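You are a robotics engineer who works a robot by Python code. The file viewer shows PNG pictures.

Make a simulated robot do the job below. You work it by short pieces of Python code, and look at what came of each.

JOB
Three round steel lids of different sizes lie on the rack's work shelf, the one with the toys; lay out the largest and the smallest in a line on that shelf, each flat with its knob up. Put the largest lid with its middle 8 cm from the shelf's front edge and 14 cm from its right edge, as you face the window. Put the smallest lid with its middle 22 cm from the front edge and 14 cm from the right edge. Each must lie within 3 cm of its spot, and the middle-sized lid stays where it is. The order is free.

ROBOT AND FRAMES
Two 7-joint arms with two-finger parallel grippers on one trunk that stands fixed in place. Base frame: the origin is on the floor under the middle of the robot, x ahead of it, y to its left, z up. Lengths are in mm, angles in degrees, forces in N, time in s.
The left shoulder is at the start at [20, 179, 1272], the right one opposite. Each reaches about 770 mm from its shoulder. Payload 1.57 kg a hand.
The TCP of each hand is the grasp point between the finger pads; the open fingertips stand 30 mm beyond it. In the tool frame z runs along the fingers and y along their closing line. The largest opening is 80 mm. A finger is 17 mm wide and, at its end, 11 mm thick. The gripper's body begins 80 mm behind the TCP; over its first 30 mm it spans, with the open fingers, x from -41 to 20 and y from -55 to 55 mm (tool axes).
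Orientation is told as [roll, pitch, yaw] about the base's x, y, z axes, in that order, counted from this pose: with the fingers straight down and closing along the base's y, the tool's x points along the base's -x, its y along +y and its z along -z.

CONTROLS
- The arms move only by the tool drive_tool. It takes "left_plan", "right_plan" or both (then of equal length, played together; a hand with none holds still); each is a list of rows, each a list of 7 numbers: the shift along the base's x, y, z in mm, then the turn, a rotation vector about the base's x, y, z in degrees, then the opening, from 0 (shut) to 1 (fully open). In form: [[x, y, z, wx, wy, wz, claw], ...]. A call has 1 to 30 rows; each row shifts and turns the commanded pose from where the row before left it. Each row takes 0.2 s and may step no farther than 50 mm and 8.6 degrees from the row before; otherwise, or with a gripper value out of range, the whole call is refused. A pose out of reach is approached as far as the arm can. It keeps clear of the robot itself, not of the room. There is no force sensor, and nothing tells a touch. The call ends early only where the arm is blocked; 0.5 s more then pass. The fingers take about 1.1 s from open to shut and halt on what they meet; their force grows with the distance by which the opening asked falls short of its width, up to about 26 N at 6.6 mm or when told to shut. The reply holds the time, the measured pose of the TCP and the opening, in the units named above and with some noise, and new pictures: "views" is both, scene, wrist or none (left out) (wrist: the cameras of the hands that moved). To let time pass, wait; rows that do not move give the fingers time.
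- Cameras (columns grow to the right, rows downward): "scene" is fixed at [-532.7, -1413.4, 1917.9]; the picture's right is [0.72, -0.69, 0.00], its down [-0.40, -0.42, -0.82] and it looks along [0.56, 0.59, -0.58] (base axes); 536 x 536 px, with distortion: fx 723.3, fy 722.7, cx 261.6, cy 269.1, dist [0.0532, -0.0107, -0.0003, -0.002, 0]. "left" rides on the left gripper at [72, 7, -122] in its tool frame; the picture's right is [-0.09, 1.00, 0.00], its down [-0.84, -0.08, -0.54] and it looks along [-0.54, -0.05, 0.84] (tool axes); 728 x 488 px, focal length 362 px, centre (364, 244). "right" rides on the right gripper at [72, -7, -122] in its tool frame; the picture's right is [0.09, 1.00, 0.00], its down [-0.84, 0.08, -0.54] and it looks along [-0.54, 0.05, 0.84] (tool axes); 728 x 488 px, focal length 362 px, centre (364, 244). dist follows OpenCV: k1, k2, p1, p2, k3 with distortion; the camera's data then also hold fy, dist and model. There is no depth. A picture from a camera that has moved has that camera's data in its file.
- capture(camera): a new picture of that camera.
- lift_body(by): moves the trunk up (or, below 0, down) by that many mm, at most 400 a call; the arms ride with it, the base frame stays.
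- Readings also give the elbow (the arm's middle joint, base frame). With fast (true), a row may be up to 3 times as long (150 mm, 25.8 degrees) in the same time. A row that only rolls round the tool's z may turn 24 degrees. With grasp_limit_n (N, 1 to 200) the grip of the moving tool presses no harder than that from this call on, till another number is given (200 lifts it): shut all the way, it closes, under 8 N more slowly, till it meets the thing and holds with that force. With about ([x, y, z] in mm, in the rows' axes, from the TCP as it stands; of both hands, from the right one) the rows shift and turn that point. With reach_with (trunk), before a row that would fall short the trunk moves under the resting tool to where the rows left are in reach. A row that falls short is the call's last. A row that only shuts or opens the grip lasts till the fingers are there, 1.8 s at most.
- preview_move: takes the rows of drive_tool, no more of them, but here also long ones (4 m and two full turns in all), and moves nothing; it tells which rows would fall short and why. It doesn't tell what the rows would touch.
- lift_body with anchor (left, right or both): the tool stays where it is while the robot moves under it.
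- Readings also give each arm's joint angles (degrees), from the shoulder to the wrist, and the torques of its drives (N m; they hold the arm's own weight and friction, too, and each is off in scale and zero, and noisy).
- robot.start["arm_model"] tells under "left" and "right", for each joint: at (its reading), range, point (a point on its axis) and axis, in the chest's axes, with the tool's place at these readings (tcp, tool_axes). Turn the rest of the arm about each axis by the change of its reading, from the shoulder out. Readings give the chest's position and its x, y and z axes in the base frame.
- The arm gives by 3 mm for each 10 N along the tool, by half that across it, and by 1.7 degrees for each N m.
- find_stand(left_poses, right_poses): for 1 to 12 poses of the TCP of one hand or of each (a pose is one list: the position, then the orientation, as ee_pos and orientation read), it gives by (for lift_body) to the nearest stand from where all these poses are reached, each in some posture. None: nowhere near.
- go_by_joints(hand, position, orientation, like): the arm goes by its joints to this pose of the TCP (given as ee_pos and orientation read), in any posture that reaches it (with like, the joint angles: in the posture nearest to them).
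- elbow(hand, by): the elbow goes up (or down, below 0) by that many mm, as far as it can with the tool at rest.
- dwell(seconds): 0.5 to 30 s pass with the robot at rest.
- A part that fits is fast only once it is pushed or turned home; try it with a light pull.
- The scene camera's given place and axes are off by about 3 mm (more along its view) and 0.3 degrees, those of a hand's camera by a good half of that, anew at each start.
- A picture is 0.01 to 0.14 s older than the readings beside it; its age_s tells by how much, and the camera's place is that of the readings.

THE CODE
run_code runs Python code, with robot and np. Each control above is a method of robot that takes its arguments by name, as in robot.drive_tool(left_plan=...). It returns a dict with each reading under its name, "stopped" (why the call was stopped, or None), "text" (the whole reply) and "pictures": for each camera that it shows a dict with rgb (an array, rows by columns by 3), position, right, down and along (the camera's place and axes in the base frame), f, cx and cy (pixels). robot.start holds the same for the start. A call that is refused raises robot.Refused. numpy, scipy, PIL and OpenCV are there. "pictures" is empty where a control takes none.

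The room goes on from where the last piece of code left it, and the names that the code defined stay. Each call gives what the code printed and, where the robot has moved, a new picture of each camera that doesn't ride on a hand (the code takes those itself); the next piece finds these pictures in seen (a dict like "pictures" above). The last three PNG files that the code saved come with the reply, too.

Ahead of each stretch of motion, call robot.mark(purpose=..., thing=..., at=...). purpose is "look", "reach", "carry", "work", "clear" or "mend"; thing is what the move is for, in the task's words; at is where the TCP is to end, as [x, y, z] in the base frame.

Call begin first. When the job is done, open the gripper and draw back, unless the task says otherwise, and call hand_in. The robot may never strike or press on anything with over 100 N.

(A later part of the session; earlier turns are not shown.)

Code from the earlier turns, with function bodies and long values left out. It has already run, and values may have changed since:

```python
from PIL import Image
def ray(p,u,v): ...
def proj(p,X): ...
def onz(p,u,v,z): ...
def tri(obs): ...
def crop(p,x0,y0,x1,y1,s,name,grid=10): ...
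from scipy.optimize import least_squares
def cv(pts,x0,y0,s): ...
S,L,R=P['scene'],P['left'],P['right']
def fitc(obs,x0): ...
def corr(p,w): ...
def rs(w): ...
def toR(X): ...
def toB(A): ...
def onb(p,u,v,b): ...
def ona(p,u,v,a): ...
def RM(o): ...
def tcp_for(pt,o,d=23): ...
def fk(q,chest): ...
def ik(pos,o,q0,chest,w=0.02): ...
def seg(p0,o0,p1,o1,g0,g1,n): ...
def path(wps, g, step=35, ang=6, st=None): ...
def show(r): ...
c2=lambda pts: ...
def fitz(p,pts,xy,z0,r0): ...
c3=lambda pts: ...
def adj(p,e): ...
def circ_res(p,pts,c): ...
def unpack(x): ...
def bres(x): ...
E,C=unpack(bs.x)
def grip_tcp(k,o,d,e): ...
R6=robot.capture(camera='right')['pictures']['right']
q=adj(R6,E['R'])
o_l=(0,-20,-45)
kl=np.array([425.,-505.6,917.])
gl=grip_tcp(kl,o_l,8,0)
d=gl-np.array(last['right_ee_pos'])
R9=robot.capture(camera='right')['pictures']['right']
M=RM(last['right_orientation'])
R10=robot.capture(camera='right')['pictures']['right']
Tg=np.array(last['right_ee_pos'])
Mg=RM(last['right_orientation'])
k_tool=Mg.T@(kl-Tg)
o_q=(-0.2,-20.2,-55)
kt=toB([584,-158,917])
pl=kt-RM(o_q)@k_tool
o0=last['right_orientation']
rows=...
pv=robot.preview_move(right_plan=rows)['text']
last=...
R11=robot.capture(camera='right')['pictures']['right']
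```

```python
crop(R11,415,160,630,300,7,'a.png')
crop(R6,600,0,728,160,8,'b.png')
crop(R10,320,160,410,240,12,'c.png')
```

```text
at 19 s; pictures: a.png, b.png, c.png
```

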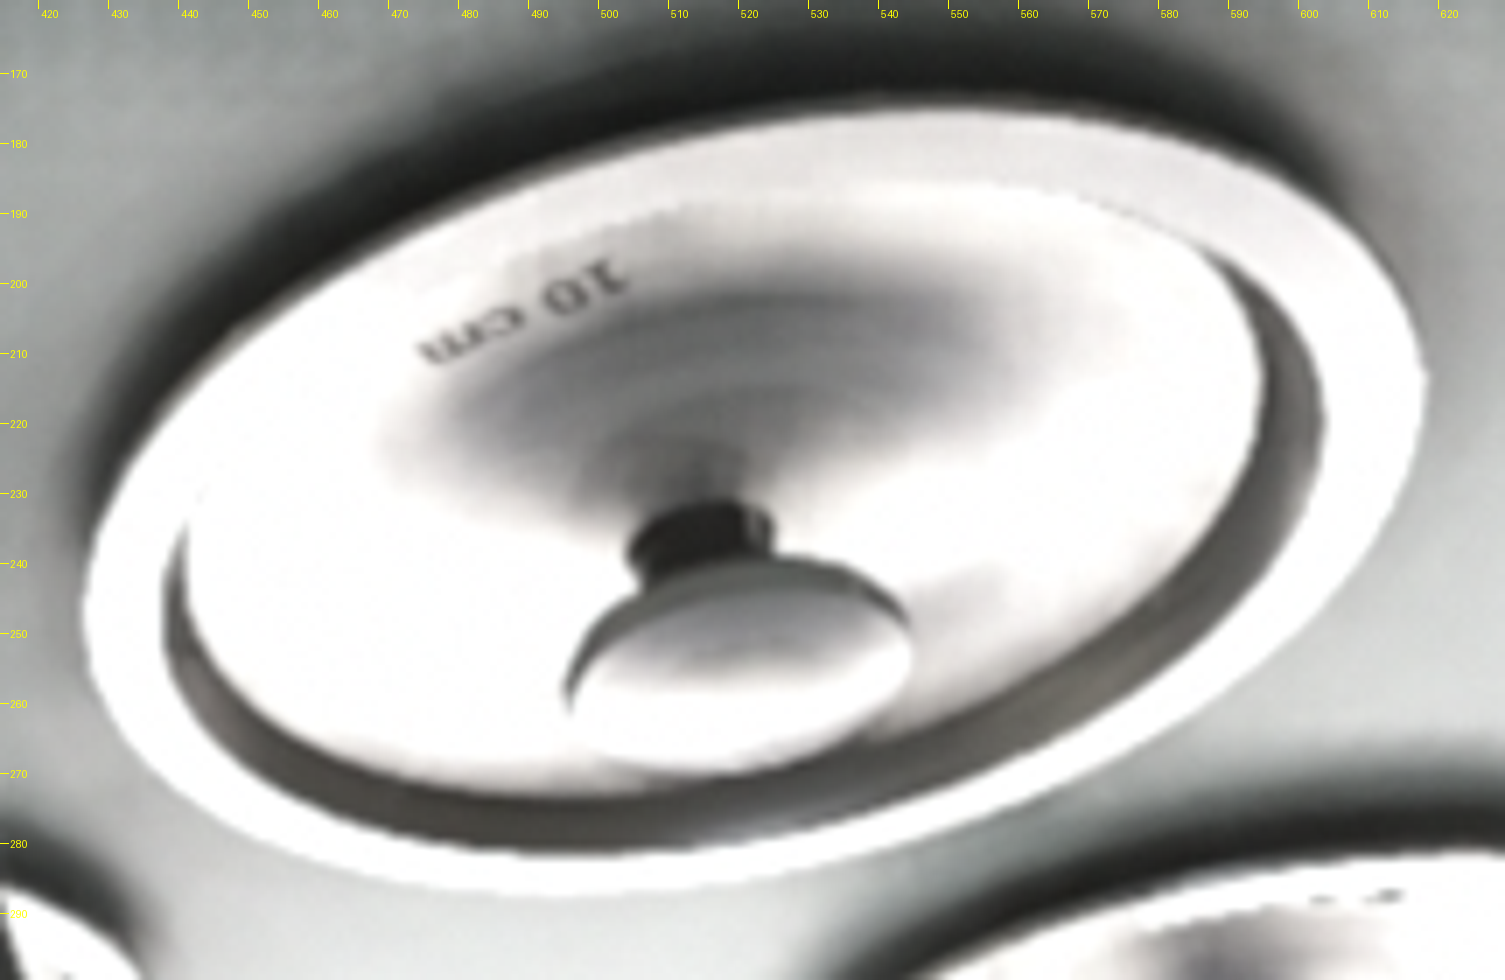

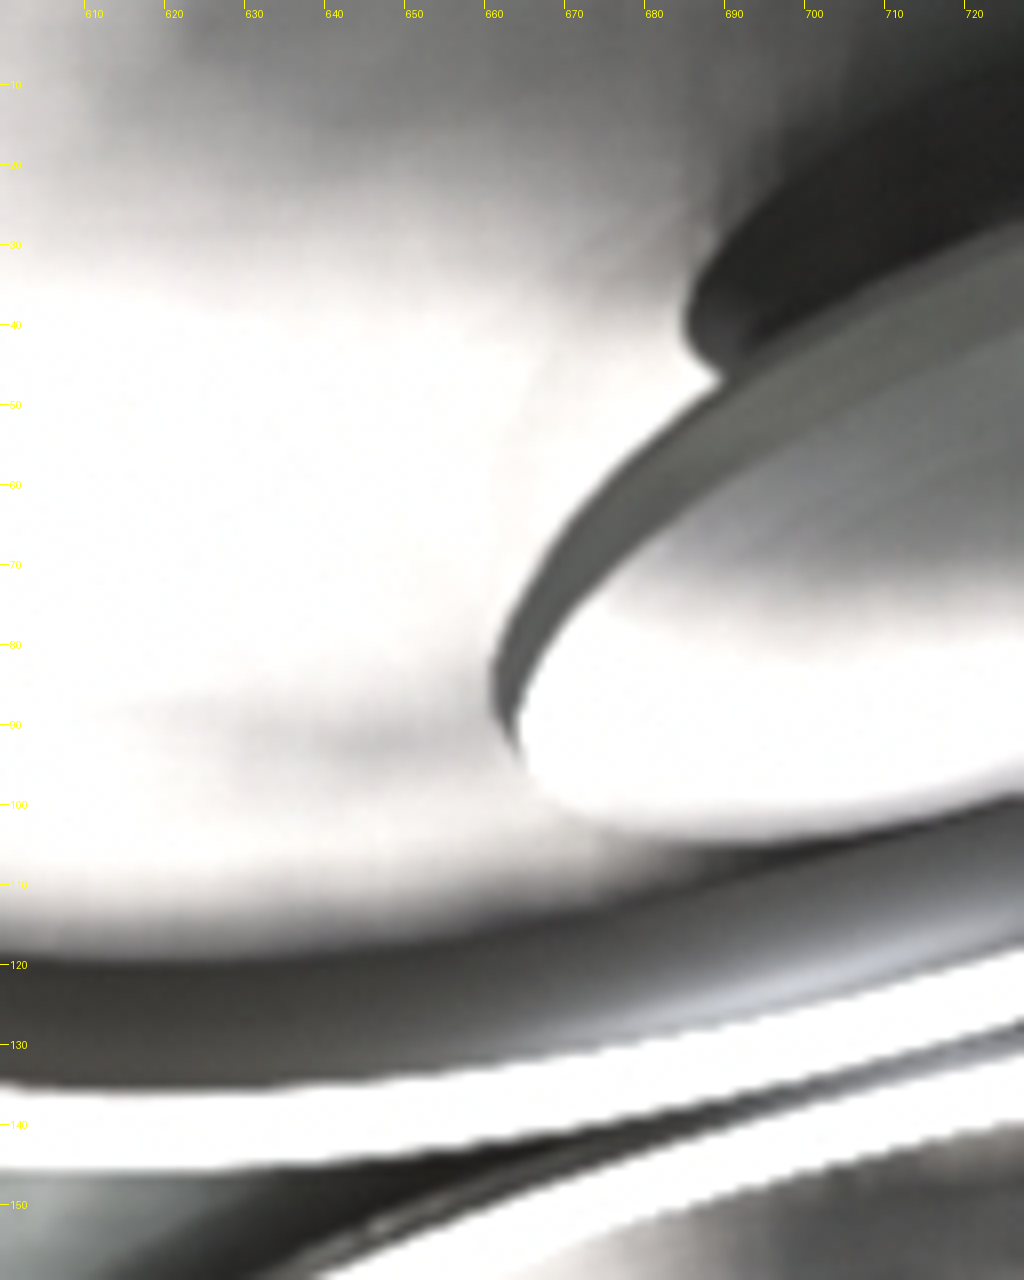

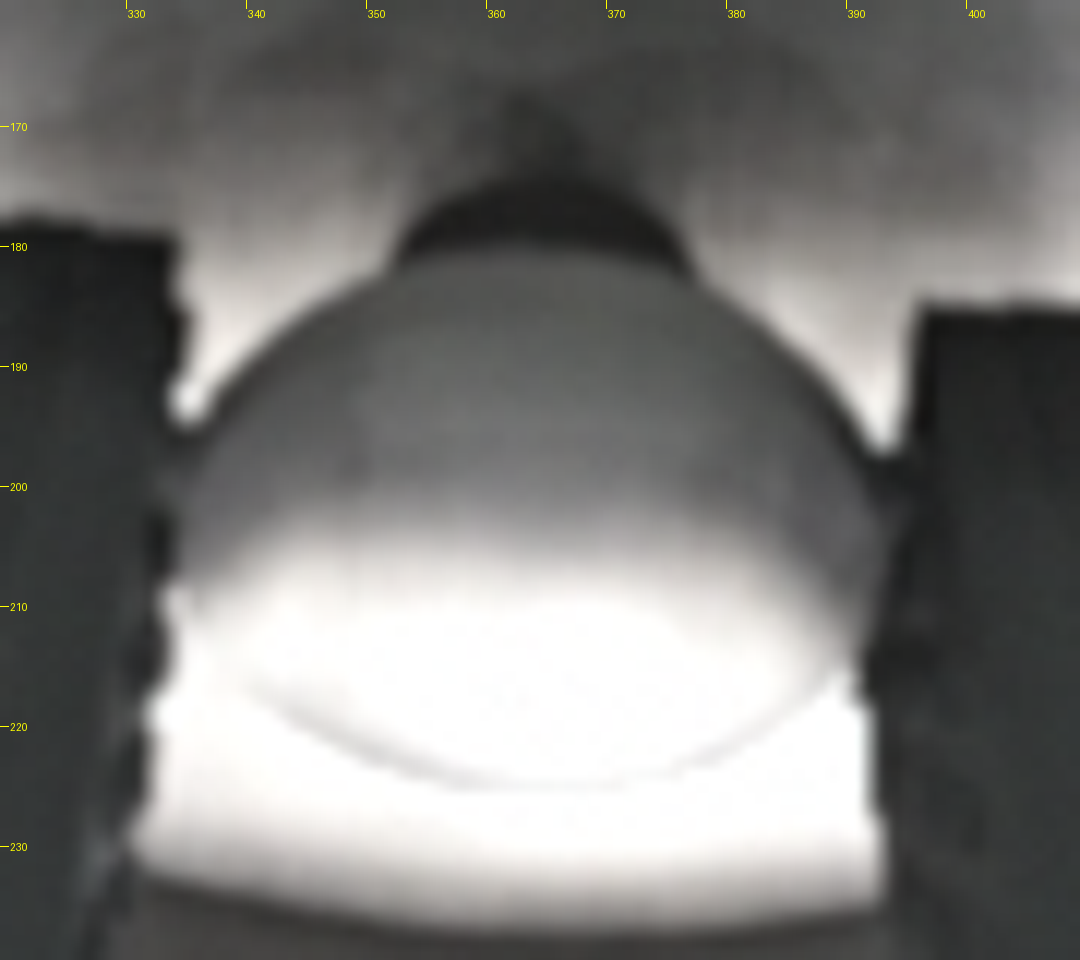

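```python
q11=adj(R11,E['R']);c4=lambda p:cv(p,415,160,7)
rimL11=c4([(83,610),(135,455),(300,300),(550,175),(800,118),(960,109),(1200,150),(1370,255),(1427,385),(1370,540),(1200,700),(950,825),(700,885),(540,896),(280,855),(130,745)])
def fitxy(p,pts,z,c0):
    r=least_squares(lambda c:[np.linalg.norm(onz(p,*u,z)[:2]-c[:2])-c[2] for u in pts],c0);return r.x,np.std(r.fun)
for z in(906,907.2,908.5):
    c,e=fitxy(q11,rimL11,z,[400,-505,52]);print(z,c.round(1),round(e,2),toR([*c[:2],0]).round(1))
c,_=fitxy(q11,rimL11,907.2,[400,-505,52]);cn=c[:2]
print('top',fitz(q11,c4([(572,705),(610,650),(690,605),(790,590),(870,605),(912,655),(870,722),(600,745)]),cn,918,13))
print('low',fitz(q11,c4([(566,680),(600,620),(690,570),(790,553),(870,578)]),cn,915,13))
print('stem',fitz(q11,c4([(626,555),(650,518),(715,498),(765,510),(777,535)]),cn,904,6))
print('foot',fitz(q11,c4([(186,580),(260,720),(420,785),(570,797),(950,725),(1180,570),(1262,380)]),cn,901,43))
c6=lambda p:cv(p,600,0,8)
print('R6 top',fitz(q,c6([(517,730),(560,625),(700,490),(860,395),(1020,320)]),[425,-505.6],918,13))
print('R6 low',fitz(q,c6([(491,680),(550,540),(700,395),(860,300),(1020,220)]),[425,-505.6],915,13))
mdp=cv([(1058,635),(1100,594),(1200,567),(1270,563),(1320,577),(1334,600),(1300,635),(1220,662),(1130,669),(1075,657)],0,0,2)
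print('mid',fitxy(q11,mdp,907.2,[525,-518,47]),C['md'])
print('groove',[toR(onz(q11,*u,900)).round(1) for u in cv([(3,56),(300,28),(560,4)],0,0,2)])
print('right',[toR(onz(q11,*u,900)).round(1) for u in cv([(50,198),(292,466),(540,744)],0,0,2)])
```

```text
906 [ 401.1 -506.6   52. ] 0.45 [641.9 -74.6   0. ]
907.2 [ 399.6 -505.9   51.5] 0.45 [640.3 -75.2   0. ]
908.5 [ 397.8 -505.2   51. ] 0.44 [638.5 -75.9   0. ]
top (array([918.2,  12.8]), np.float64(0.49))
low (array([914.6,  12.4]), np.float64(0.47))
stem (array([903.7,   6.2]), np.float64(0.38))
foot (array([902.3,  42.2]), np.float64(0.43))
R6 top (array([918.8,  14. ]), np.float64(0.17))
R6 low (array([915.8,  14.1]), np.float64(0.1))
mid (array([ 519.39143569, -514.04057372,   45.1413883 ]), np.float64(1.0511009802897684)) [ 524.4559613  -517.59791194  907.23754986   47.17092305]
groove [array([ 511. , -283.8,  900. ]), array([ 510.9, -226.7,  900. ]), array([ 510.9, -180.3,  900. ])]
right [array([ 537.8, -299. ,  900. ]), array([ 628.7, -299.4,  900. ]), array([ 898.6, -302.4,  900. ])]
at 19 s; pictures: none, as the robot has not moved
```

```python
o_v=(0,-2,-52)
kl=np.array([400.2,-506.2,916.6]);gl=grip_tcp(kl,o_v,11.6,0);print(gl)
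robot.mark(purpose='mend',thing='the largest lid',at=[float(x) for x in gl.round()])
T=np.array(last['right_ee_pos'])
prel=gl+[0,0,30]
rows=path([(T+toB([12,15,17]),(0,-15,-54)),(prel,o_v)],[.2,.52],step=28,ang=5)
pv=robot.preview_move(right_plan=rows+[[0,0,-30,0,0,0,.5]])['text'];print(len(rows),pv)
if pv=='every row is in reach':
    last=robot.drive_tool(right_plan=rows);show(last)
R12=robot.capture(camera='right')['pictures']['right']
crop(R12,220,50,510,290,5,'a.png')
```

```text
[ 399.80465253 -505.69397831  934.98879122]
6 every row is in reach
{'stopped': None, 'time': 20.3, 'right_ee_pos': [400.1, -505.0, 964.5], 'right_orientation': [-0.3, -1.8, -51.9], 'right_grip_width': 41.7, 'right_joint angles': [-36.9, 122.4, 20.2, 63.8, 120.7, -82.7, 40.1], 'right_joint torques': [9.95, 9.11, 4.16, -1.62, -0.17, 0.04, 0.06], 'right_elbow': [140.4, -419.5, 1188.9], "right joints allow a turn about the tool's z of": [150.0, -210.0], 'chest position': [0.4, 0.3, 1071.8]}
elbow rack [ 396. -197. 1189.]
at 20 s; pictures: scene, a.png
```

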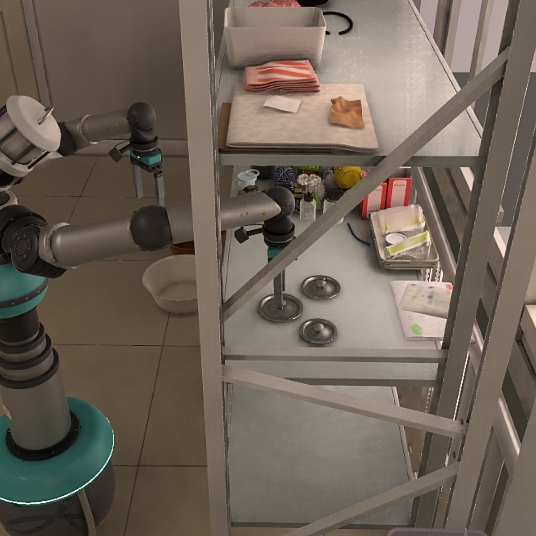

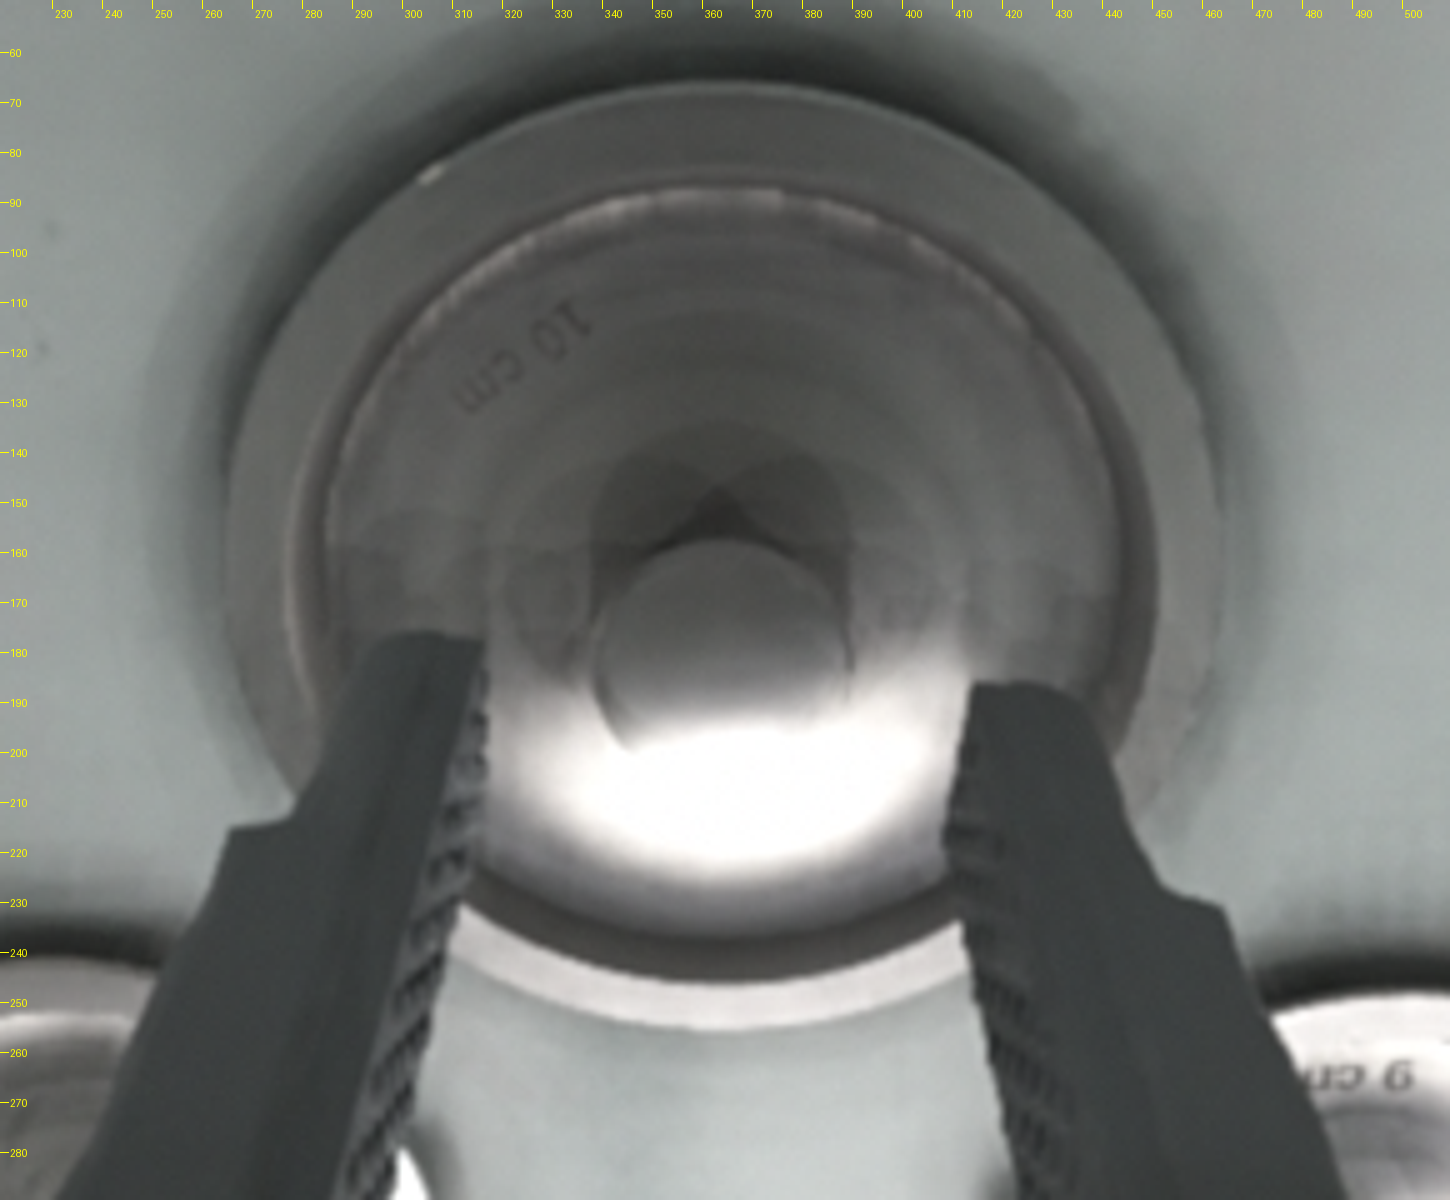

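```python
q12=adj(R12,E['R']);c5=lambda p:cv(p,220,50,5)
rimL12=c5([(225,560),(262,355),(400,190),(560,106),(720,80),(900,112),(1080,225),(1190,390),(1224,580),(1185,765),(960,972),(850,1013),(720,1029),(580,1008),(460,950),(275,770)])
print(fitc([(q12,rimL12),(q11,rimL11)],[400,-506,907,52]))
c,e=fitxy(q12,rimL12,907.2,[400,-506,52]);print(c,e)
print(fitxy(q12,c5([(594,660),(630,572),(720,538),(810,572),(850,665),(625,745)]),917,[400,-506,13]))
```

```text
(array([ 402.3, -506.9,  905. ,   52.2]), np.float64(0.59))
[ 401.69713415 -506.11011843   51.51818867] 0.3734906237360818
(array([ 401.2214503 , -505.8153033 ,   12.95324019]), np.float64(0.22622318871794392))
at 20 s; pictures: none, as the robot has not moved
```

```python
kl=np.array([401.8,-506.3,916.3]);gl=grip_tcp(kl,o_v,12.2,0)
robot.mark(purpose='mend',thing='the largest lid',at=[float(x) for x in gl.round()])
d=gl-np.array(last['right_ee_pos']);print(d)
last=robot.drive_tool(right_plan=[[*map(float,d*f),0,0,0,g] for f,g in((.5,.5),(.35,.48),(.15,.45))]);show(last)
M=RM(last['right_orientation']);kk=M.T@(kl-np.array(last['right_ee_pos']));print('knob in tool',kk)
if last['stopped'] is None and abs(kk[0])<3 and abs(kk[1])<3 and kk[2]<20:
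    last=robot.drive_tool(right_plan=[[0,0,0,0,0,0,0]]*2,grasp_limit_n=25);show(last)
R13=robot.capture(camera='right')['pictures']['right']
crop(R13,220,50,510,310,4,'a.png')
```

```text
[  1.31754429  -0.81047902 -30.41084328]
{'stopped': None, 'time': 21.2, 'right_ee_pos': [403.2, -508.4, 933.6], 'right_orientation': [-0.5, -1.9, -51.8], 'right_grip_width': 36.3, 'right_joint angles': [-40.1, 121.0, 20.2, 65.0, 120.2, -78.6, 40.3], 'right_joint torques': [9.22, 8.36, 4.24, -2.08, -0.14, 0.03, 0.01], 'right_elbow': [142.9, -422.0, 1175.5], "right joints allow a turn about the tool's z of": [150.0, -210.0], 'chest position': [0.5, 0.5, 1071.8]}
elbow rack [ 399. -197. 1176.]
knob in tool [ 3.08827252  0.34860851 17.2046809 ]
at 21 s; pictures: scene, a.png
```

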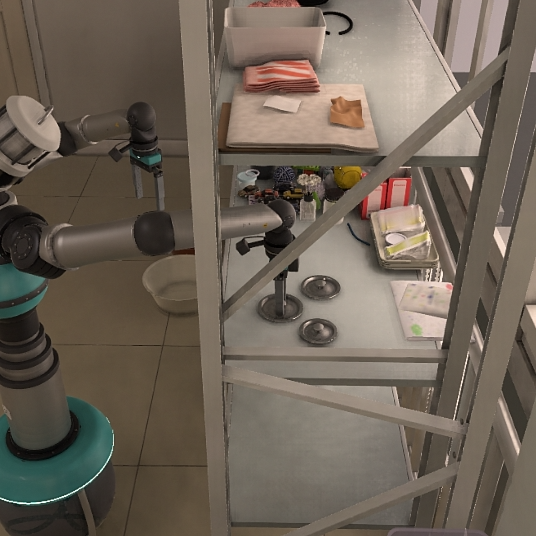

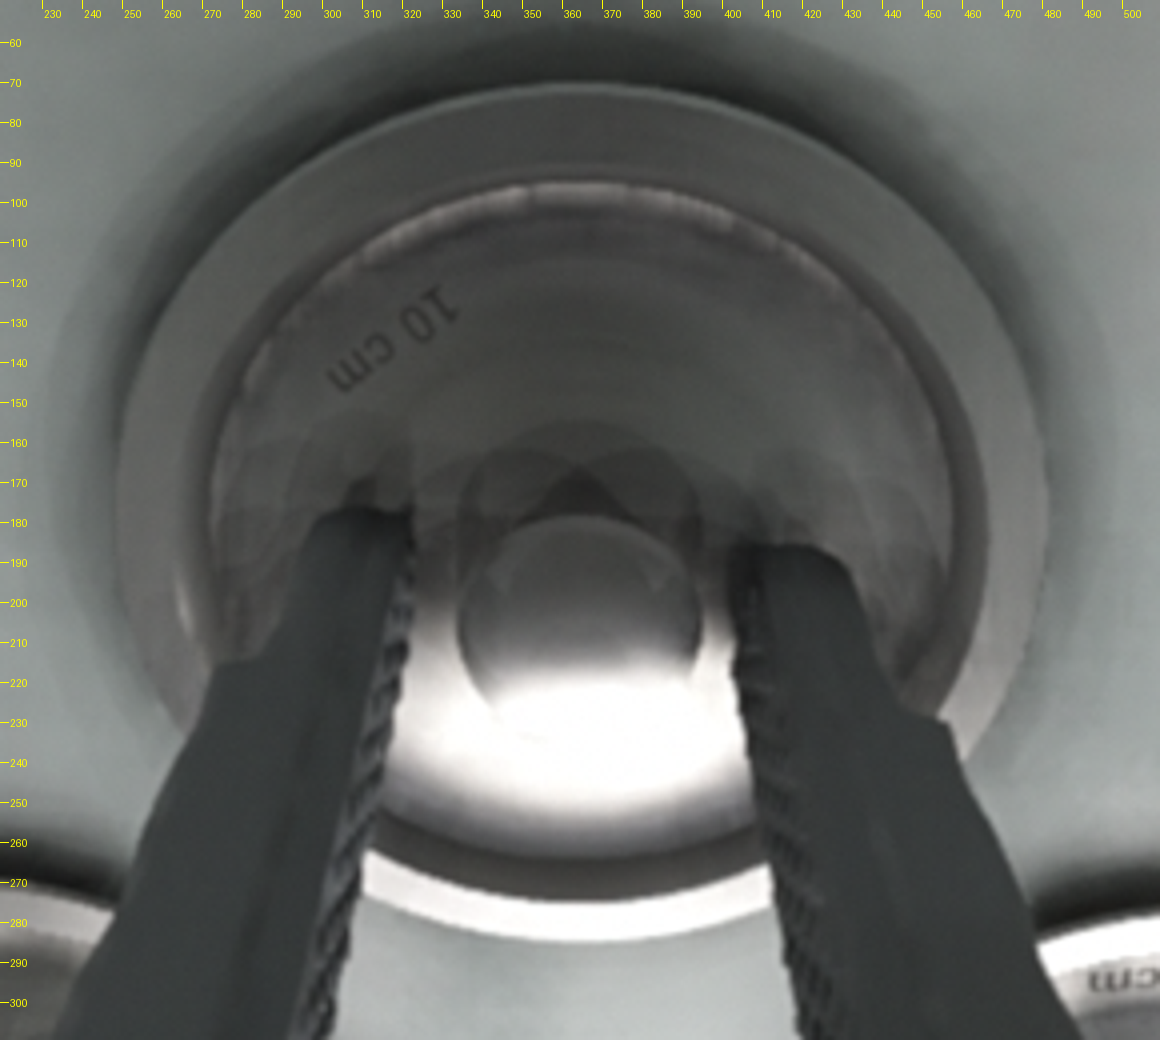

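```python
d=M[:,0]*2.5+[0,0,0.3]
last=robot.drive_tool(right_plan=[[*map(float,d),0,0,0,.41],[0,0,0,0,0,0,0],[0,0,0,0,0,0,0]],grasp_limit_n=25);show(last)
M=RM(last['right_orientation']);print('knob in tool',M.T@(kl-np.array(last['right_ee_pos'])))
R14=robot.capture(camera='right')['pictures']['right']
crop(R14,220,50,510,310,4,'a.png')
```

```text
{'stopped': None, 'time': 22.0, 'right_ee_pos': [400.3, -506.6, 933.4], 'right_orientation': [-0.5, -1.9, -51.8], 'right_grip_width': 25.2, 'right_joint angles': [-39.3, 120.7, 19.8, 66.1, 119.8, -78.5, 41.0], 'right_joint torques': [9.39, 9.05, 4.2, -1.88, -0.13, -0.01, 0.05], 'right_elbow': [140.6, -426.2, 1176.6], "right joints allow a turn about the tool's z of": [150.0, -210.0], 'chest position': [0.6, 0.4, 1071.8]}
elbow rack [ 401. -202. 1177.]
knob in tool [-0.1245216   1.5135978  17.10097997]
at 22 s; pictures: scene, a.png
```

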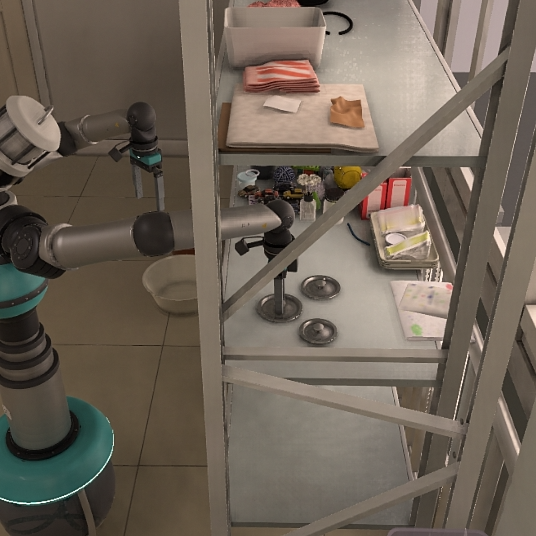

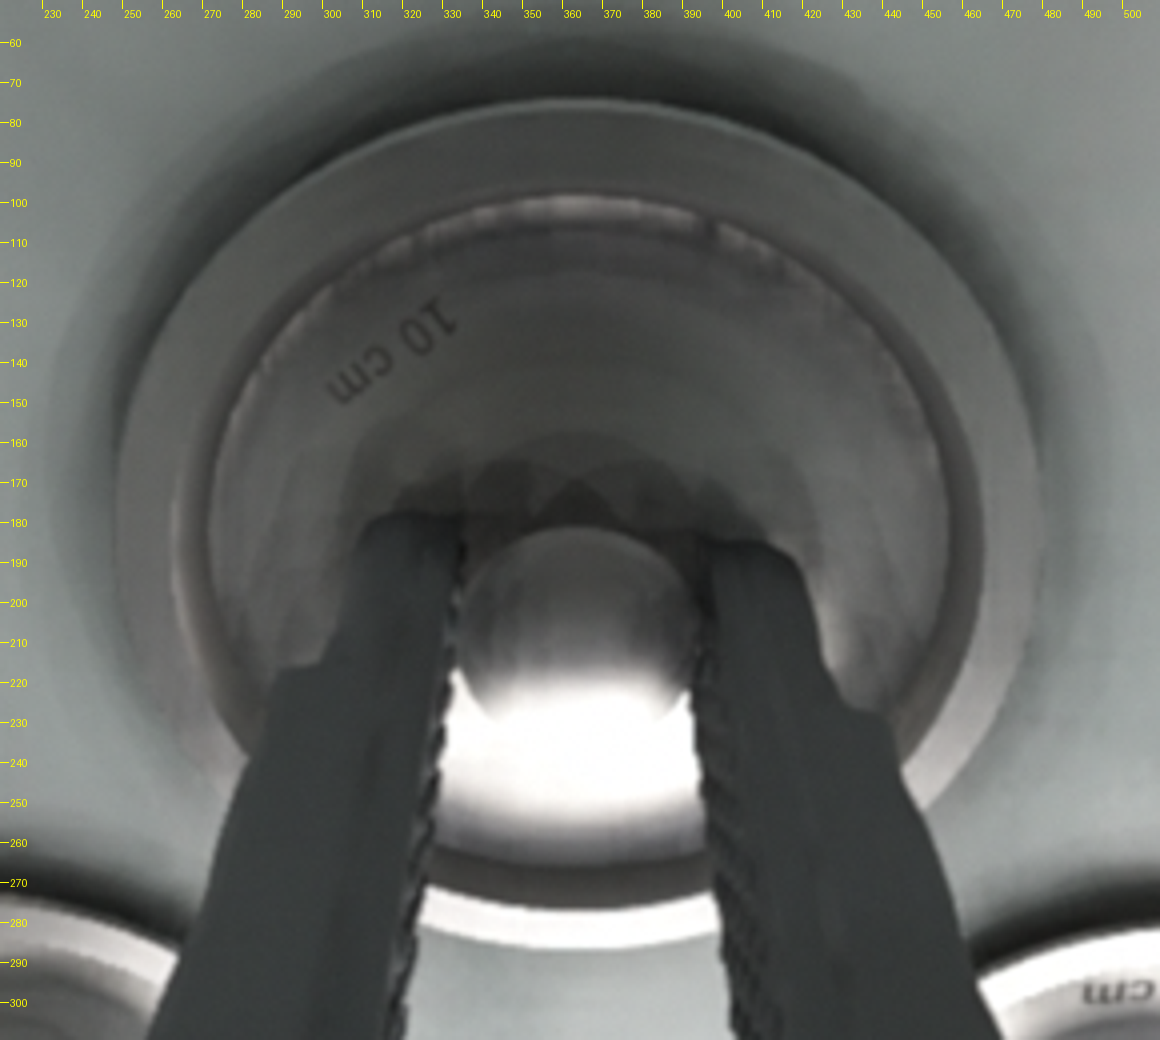

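```python
Tg=np.array(last['right_ee_pos']);Mg=RM(last['right_orientation']);k_tool=Mg.T@(kl-Tg);k_tool[1]=0
o_q=(-0.5,-1.9,-55)
kt=toB([584,-159,916.3]);pl=kt-RM(o_q)@k_tool;print(k_tool,pl)
robot.mark(purpose='carry',thing='the largest lid',at=[float(x) for x in pl.round()])
last=robot.drive_tool(right_plan=[[0,0,4,0,0,0,0],[*map(float,toB([-2,-3,6])),0,0,0,0]]);show(last)
R15=robot.capture(camera='right')['pictures']['right']
crop(R15,220,50,510,310,4,'a.png')
```

```text
[-0.1245216   0.         17.10097997] [ 300.24604511 -524.72836615  933.3867988 ]
{'stopped': None, 'time': 22.8, 'right_ee_pos': [397.1, -506.4, 943.6], 'right_orientation': [-0.4, -1.9, -51.9], 'right_grip_width': 25.2, 'right_joint angles': [-37.2, 120.4, 19.4, 66.7, 119.2, -79.9, 41.2], 'right_joint torques': [9.78, 8.67, 4.09, -1.61, -0.22, -0.11, 0.09], 'right_elbow': [135.1, -426.9, 1181.0], "right joints allow a turn about the tool's z of": [150.0, -210.0], 'chest position': [0.6, 0.4, 1071.8]}
elbow rack [ 397. -206. 1181.]
at 23 s; pictures: scene, a.png
```

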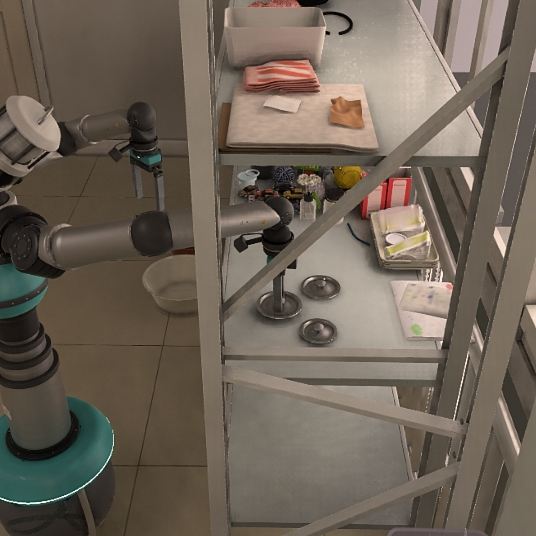

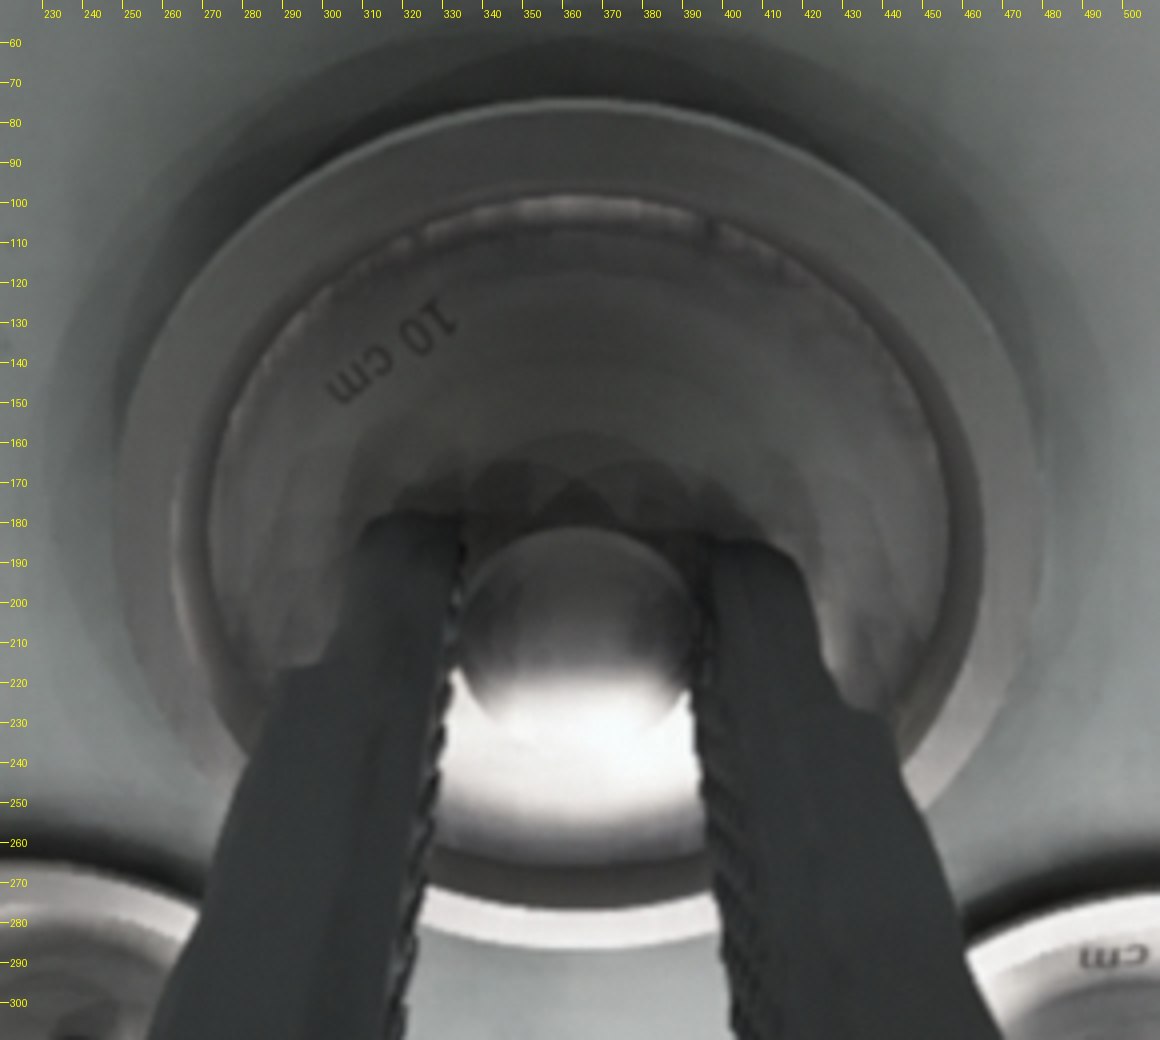

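```python
rows=path([(pl+toB([4,6,10]),o_q),(pl+[0,0,5],o_q),(pl+[0,0,-0.3],o_q)],[0]*3,step=19)
pv=robot.preview_move(right_plan=rows)['text'];print(len(rows),pv)
if pv=='every row is in reach':
    last=robot.drive_tool(right_plan=rows);show(last)
R16=robot.capture(camera='right')['pictures']['right']
crop(R16,220,50,510,310,4,'a.png')
print(toR(np.array(last['right_ee_pos'])+RM(last['right_orientation'])@k_tool))
```

```text
7 every row is in reach
{'stopped': None, 'time': 24.5, 'right_ee_pos': [300.4, -525.0, 933.9], 'right_orientation': [-0.5, -2.1, -54.9], 'right_grip_width': 25.2, 'right_joint angles': [13.3, 103.5, -14.3, 87.6, 101.2, -88.9, 49.3], 'right_joint torques': [5.41, 11.88, 4.89, 0.2, 0.01, 0.05, 0.08], 'right_elbow': [33.4, -462.7, 1137.0], "right joints allow a turn about the tool's z of": [150.0, -220.0], 'chest position': [0.5, 0.5, 1070.9]}
elbow rack [ 351. -304. 1137.]
[ 584.36015351 -159.09232182  916.8157188 ]
at 25 s; pictures: scene, a.png
```

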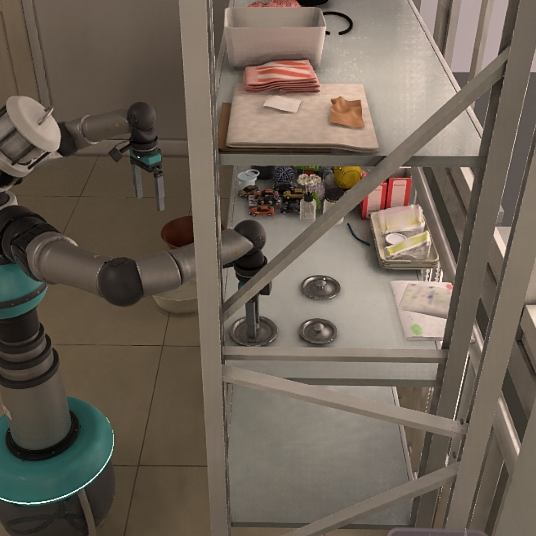

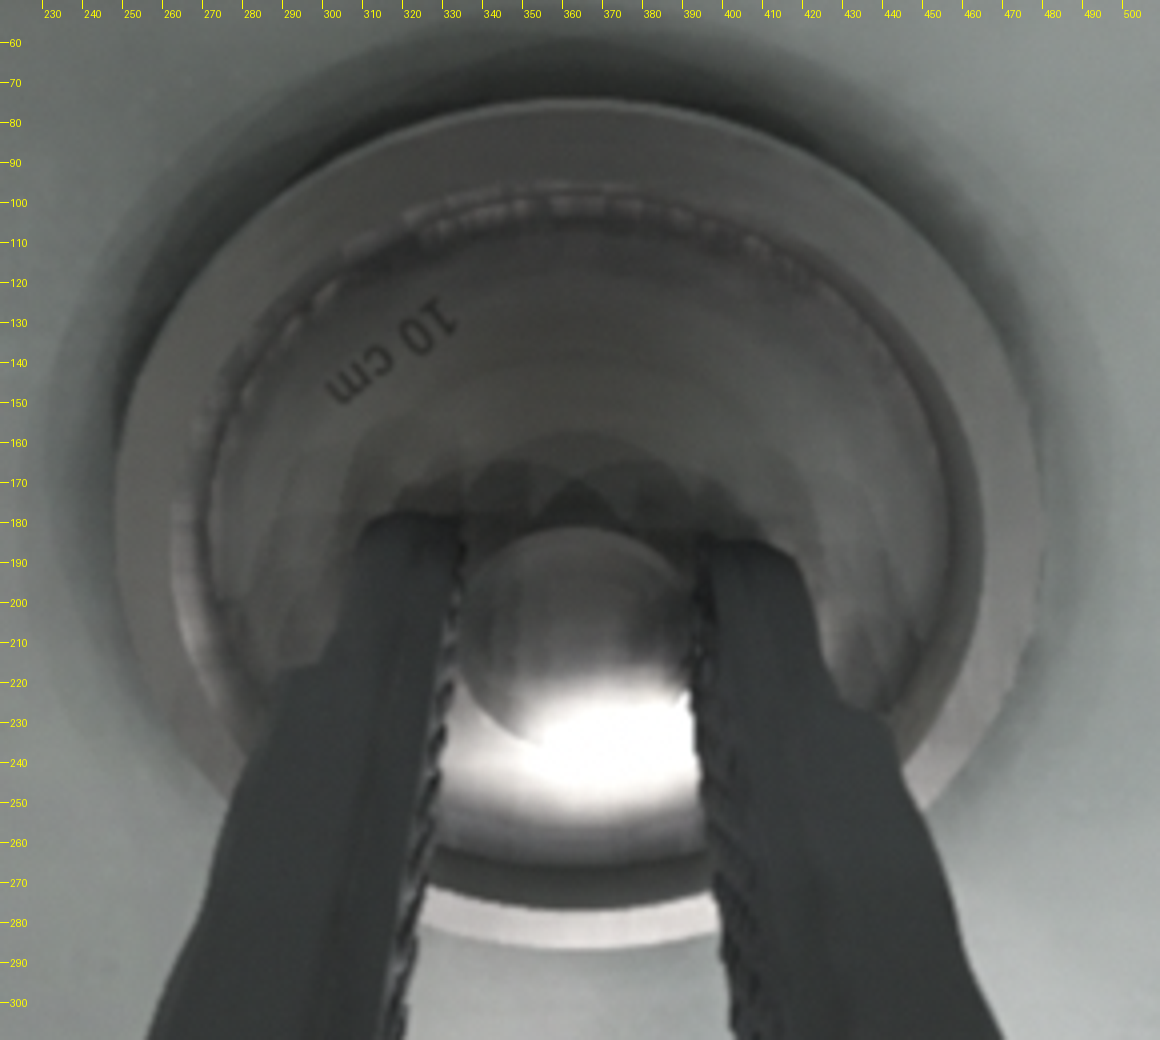

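```python
T=np.array(last['right_ee_pos']);o0=last['right_orientation']
end=toB([445,-90,1030])
robot.mark(purpose='clear',thing='the largest lid',at=[float(x) for x in end.round()])
st=dict(last);st['right_grip_width']=.52*80
rows=[[0,0,0,0,0,0,.52]]+path([(T+[0,0,30],o0),(T+toB([-18,10,60]),o0),(end,(0,-10,-48))],[.52,.7,1],step=36,st=st)
pv=robot.preview_move(right_plan=rows)['text'];print(len(rows),pv)
if pv=='every row is in reach':
    last=robot.drive_tool(right_plan=rows);show(last)
R17=robot.capture(camera='right')['pictures']['right'];S17=robot.capture(camera='scene')['pictures']['scene']
Image.fromarray(R17['rgb']).resize((1456,976),Image.BICUBIC).save('r.png')
crop(S17,215,260,365,390,8,'a.png')
df=np.abs(S17['rgb'].astype(float)-S['rgb'].astype(float)).mean(2)
Image.fromarray(np.clip(df*4,0,255).astype('uint8')).resize((1072,1072)).save('d.png')
```

```text
8 every row is in reach
{'stopped': None, 'time': 27.0, 'right_ee_pos': [250.9, -378.0, 1029.4], 'right_orientation': [0.2, -10.1, -48.3], 'right_grip_width': 79.7, 'right_joint angles': [33.6, 115.3, -11.2, 124.0, 111.6, -94.4, 73.3], 'right_joint torques': [2.38, 7.17, 4.29, -1.76, -0.16, -0.1, 0.0], 'right_elbow': [-26.1, -446.1, 1188.5], "right joints allow a turn about the tool's z of": [110.0, -250.0], 'chest position': [0.7, 0.2, 1070.9]}
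elbow rack [ 297. -334. 1188.]
at 27 s; pictures: scene, r.png, a.png, d.png
```

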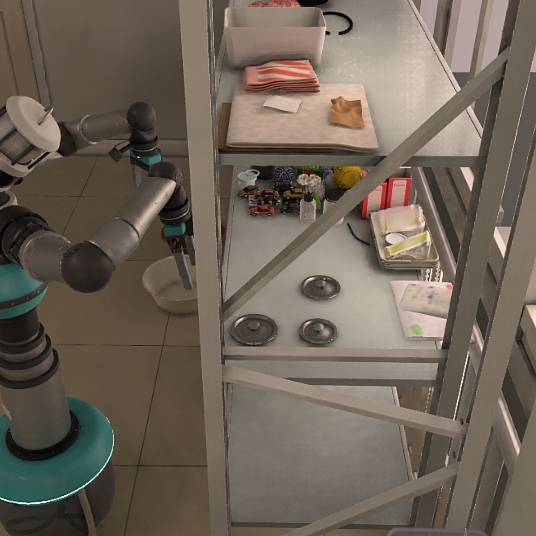

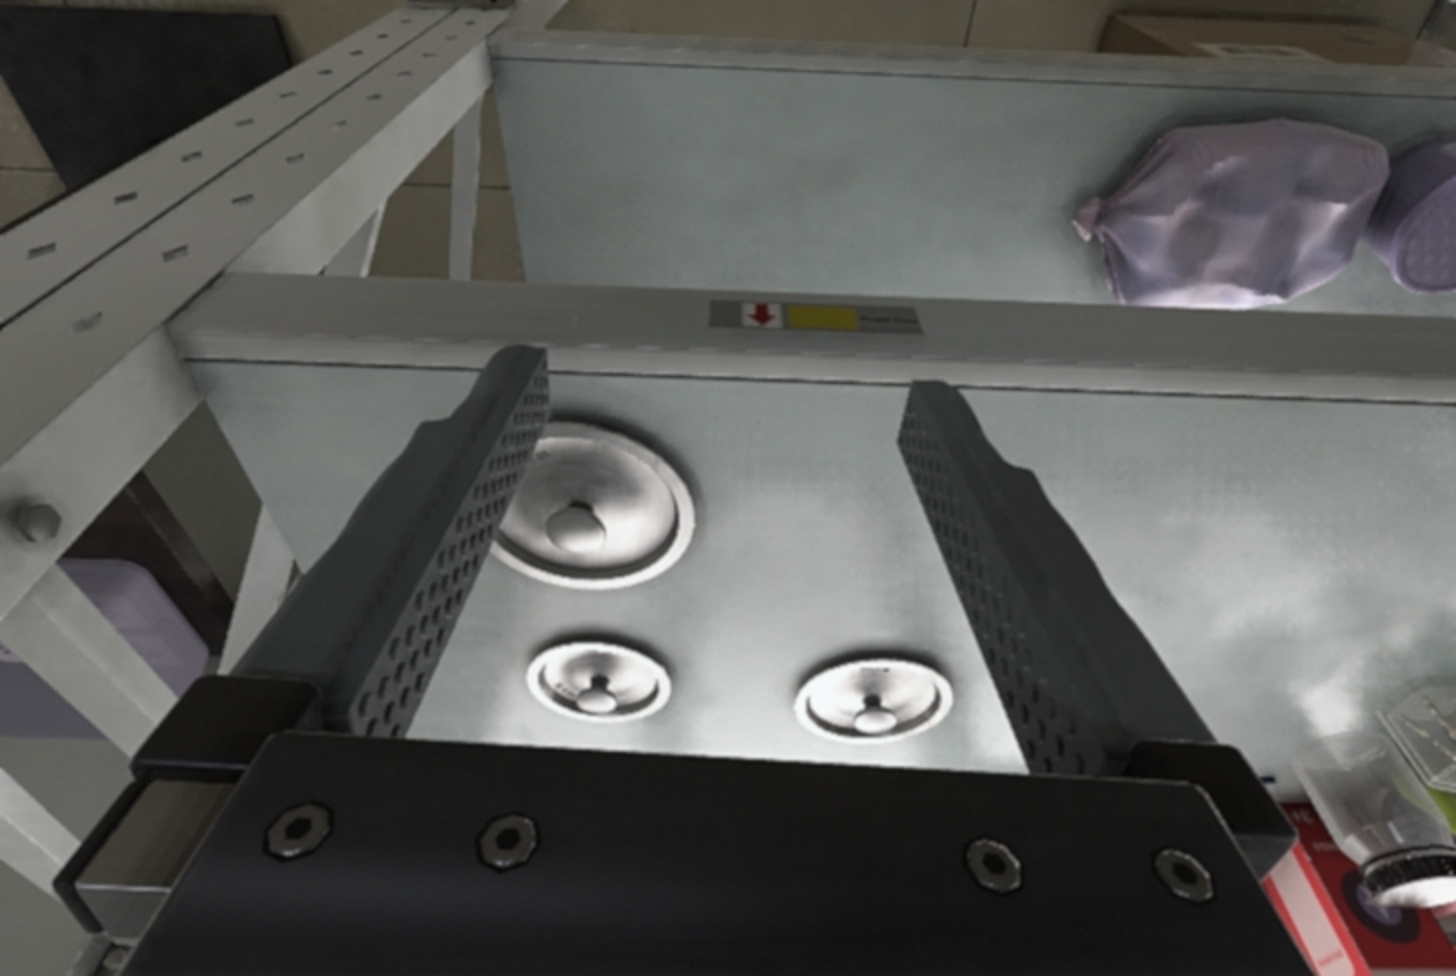

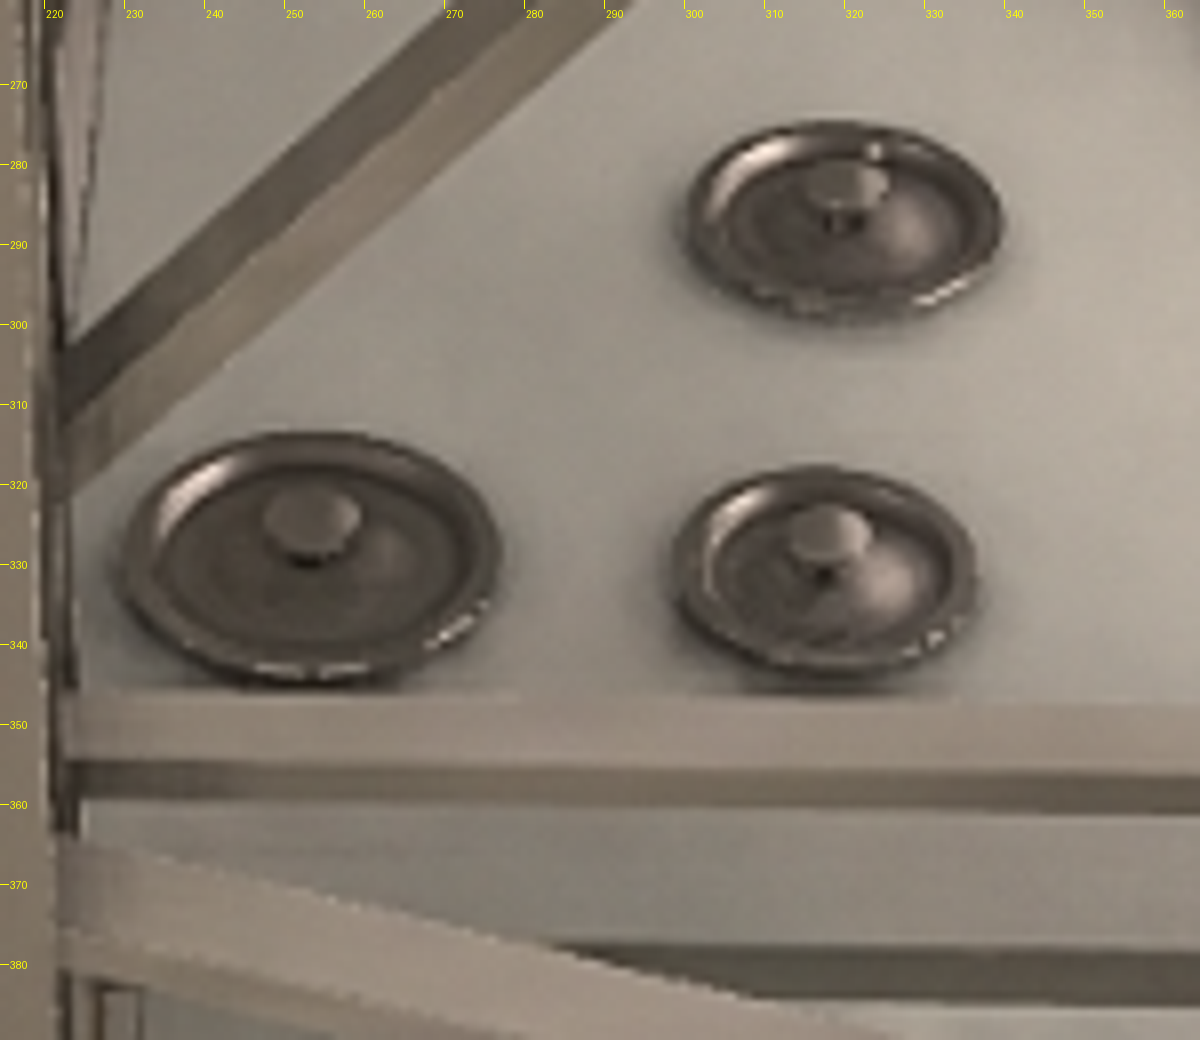

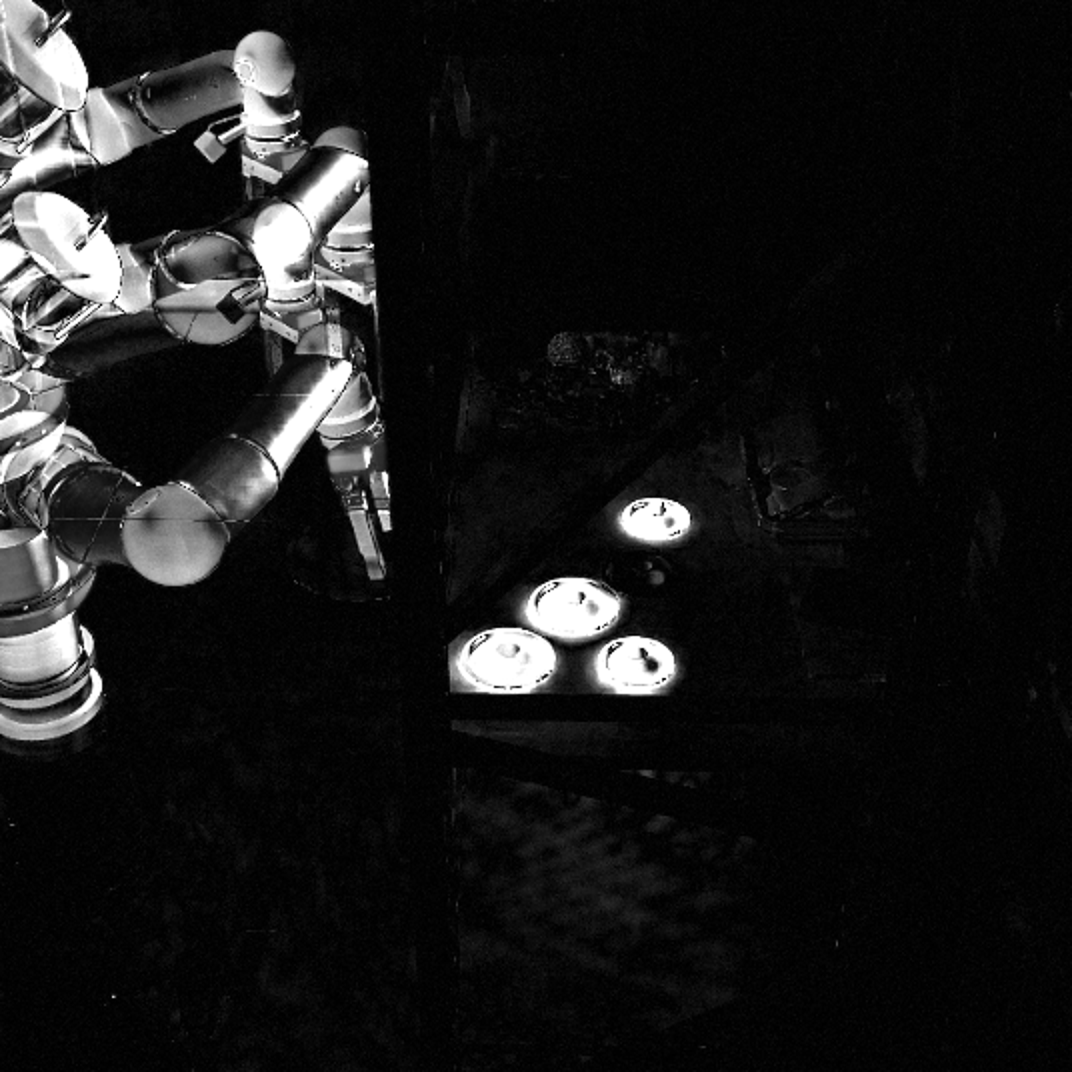

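```python
q17=adj(R17,E['R']);h=lambda p:cv(p,0,0,2)
fe=np.array([toR(onz(q17,*u,900)) for u in h([(300,344),(700,358),(1200,376)])]);gr=np.array([toR(onz(q17,*u,900)) for u in h([(300,364),(700,376),(1200,394)])])
re_=np.array([toR(onz(q17,*u,900)) for u in h([(205,402),(262,503),(298,568)])])
print('front',fe[:,0].round(),'groove',gr[:,0].round(),'right',re_[:,1].round())
for n,p,c0 in(('large',[(555,422),(620,432),(675,468),(695,520),(665,570),(595,589),(530,578),(492,553)],[300,-525,52]),('small',[(527,680),(550,651),(595,642),(645,655),(672,687),(650,714),(605,722),(555,711)],[400,-624,42]),('middle',[(795,706),(820,672),(880,658),(935,668),(954,695),(925,728),(865,743),(815,733)],[525,-518,47])):
    c,e=fitxy(q17,h(p),906.5,c0);A=toR([*c[:2],0]);print(n,'dia',round(2*c[2]),'from front',round(A[0]-fe[:,0].mean()),'from right',round(A[1]-re_[:,1].mean()),c[:2].round())
```

```text
front [504. 504. 504.] groove [513. 512. 512.] right [-299. -300. -300.]
large dia 105 from front 80 from right 146 [ 305. -522.]
small dia 84 from front 221 from right 144 [ 402. -623.]
middle dia 95 from front 232 from right 305 [ 524. -517.]
at 27 s; pictures: none, as the robot has not moved
```

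Request:
hand_in()

```text
Handed in.
```

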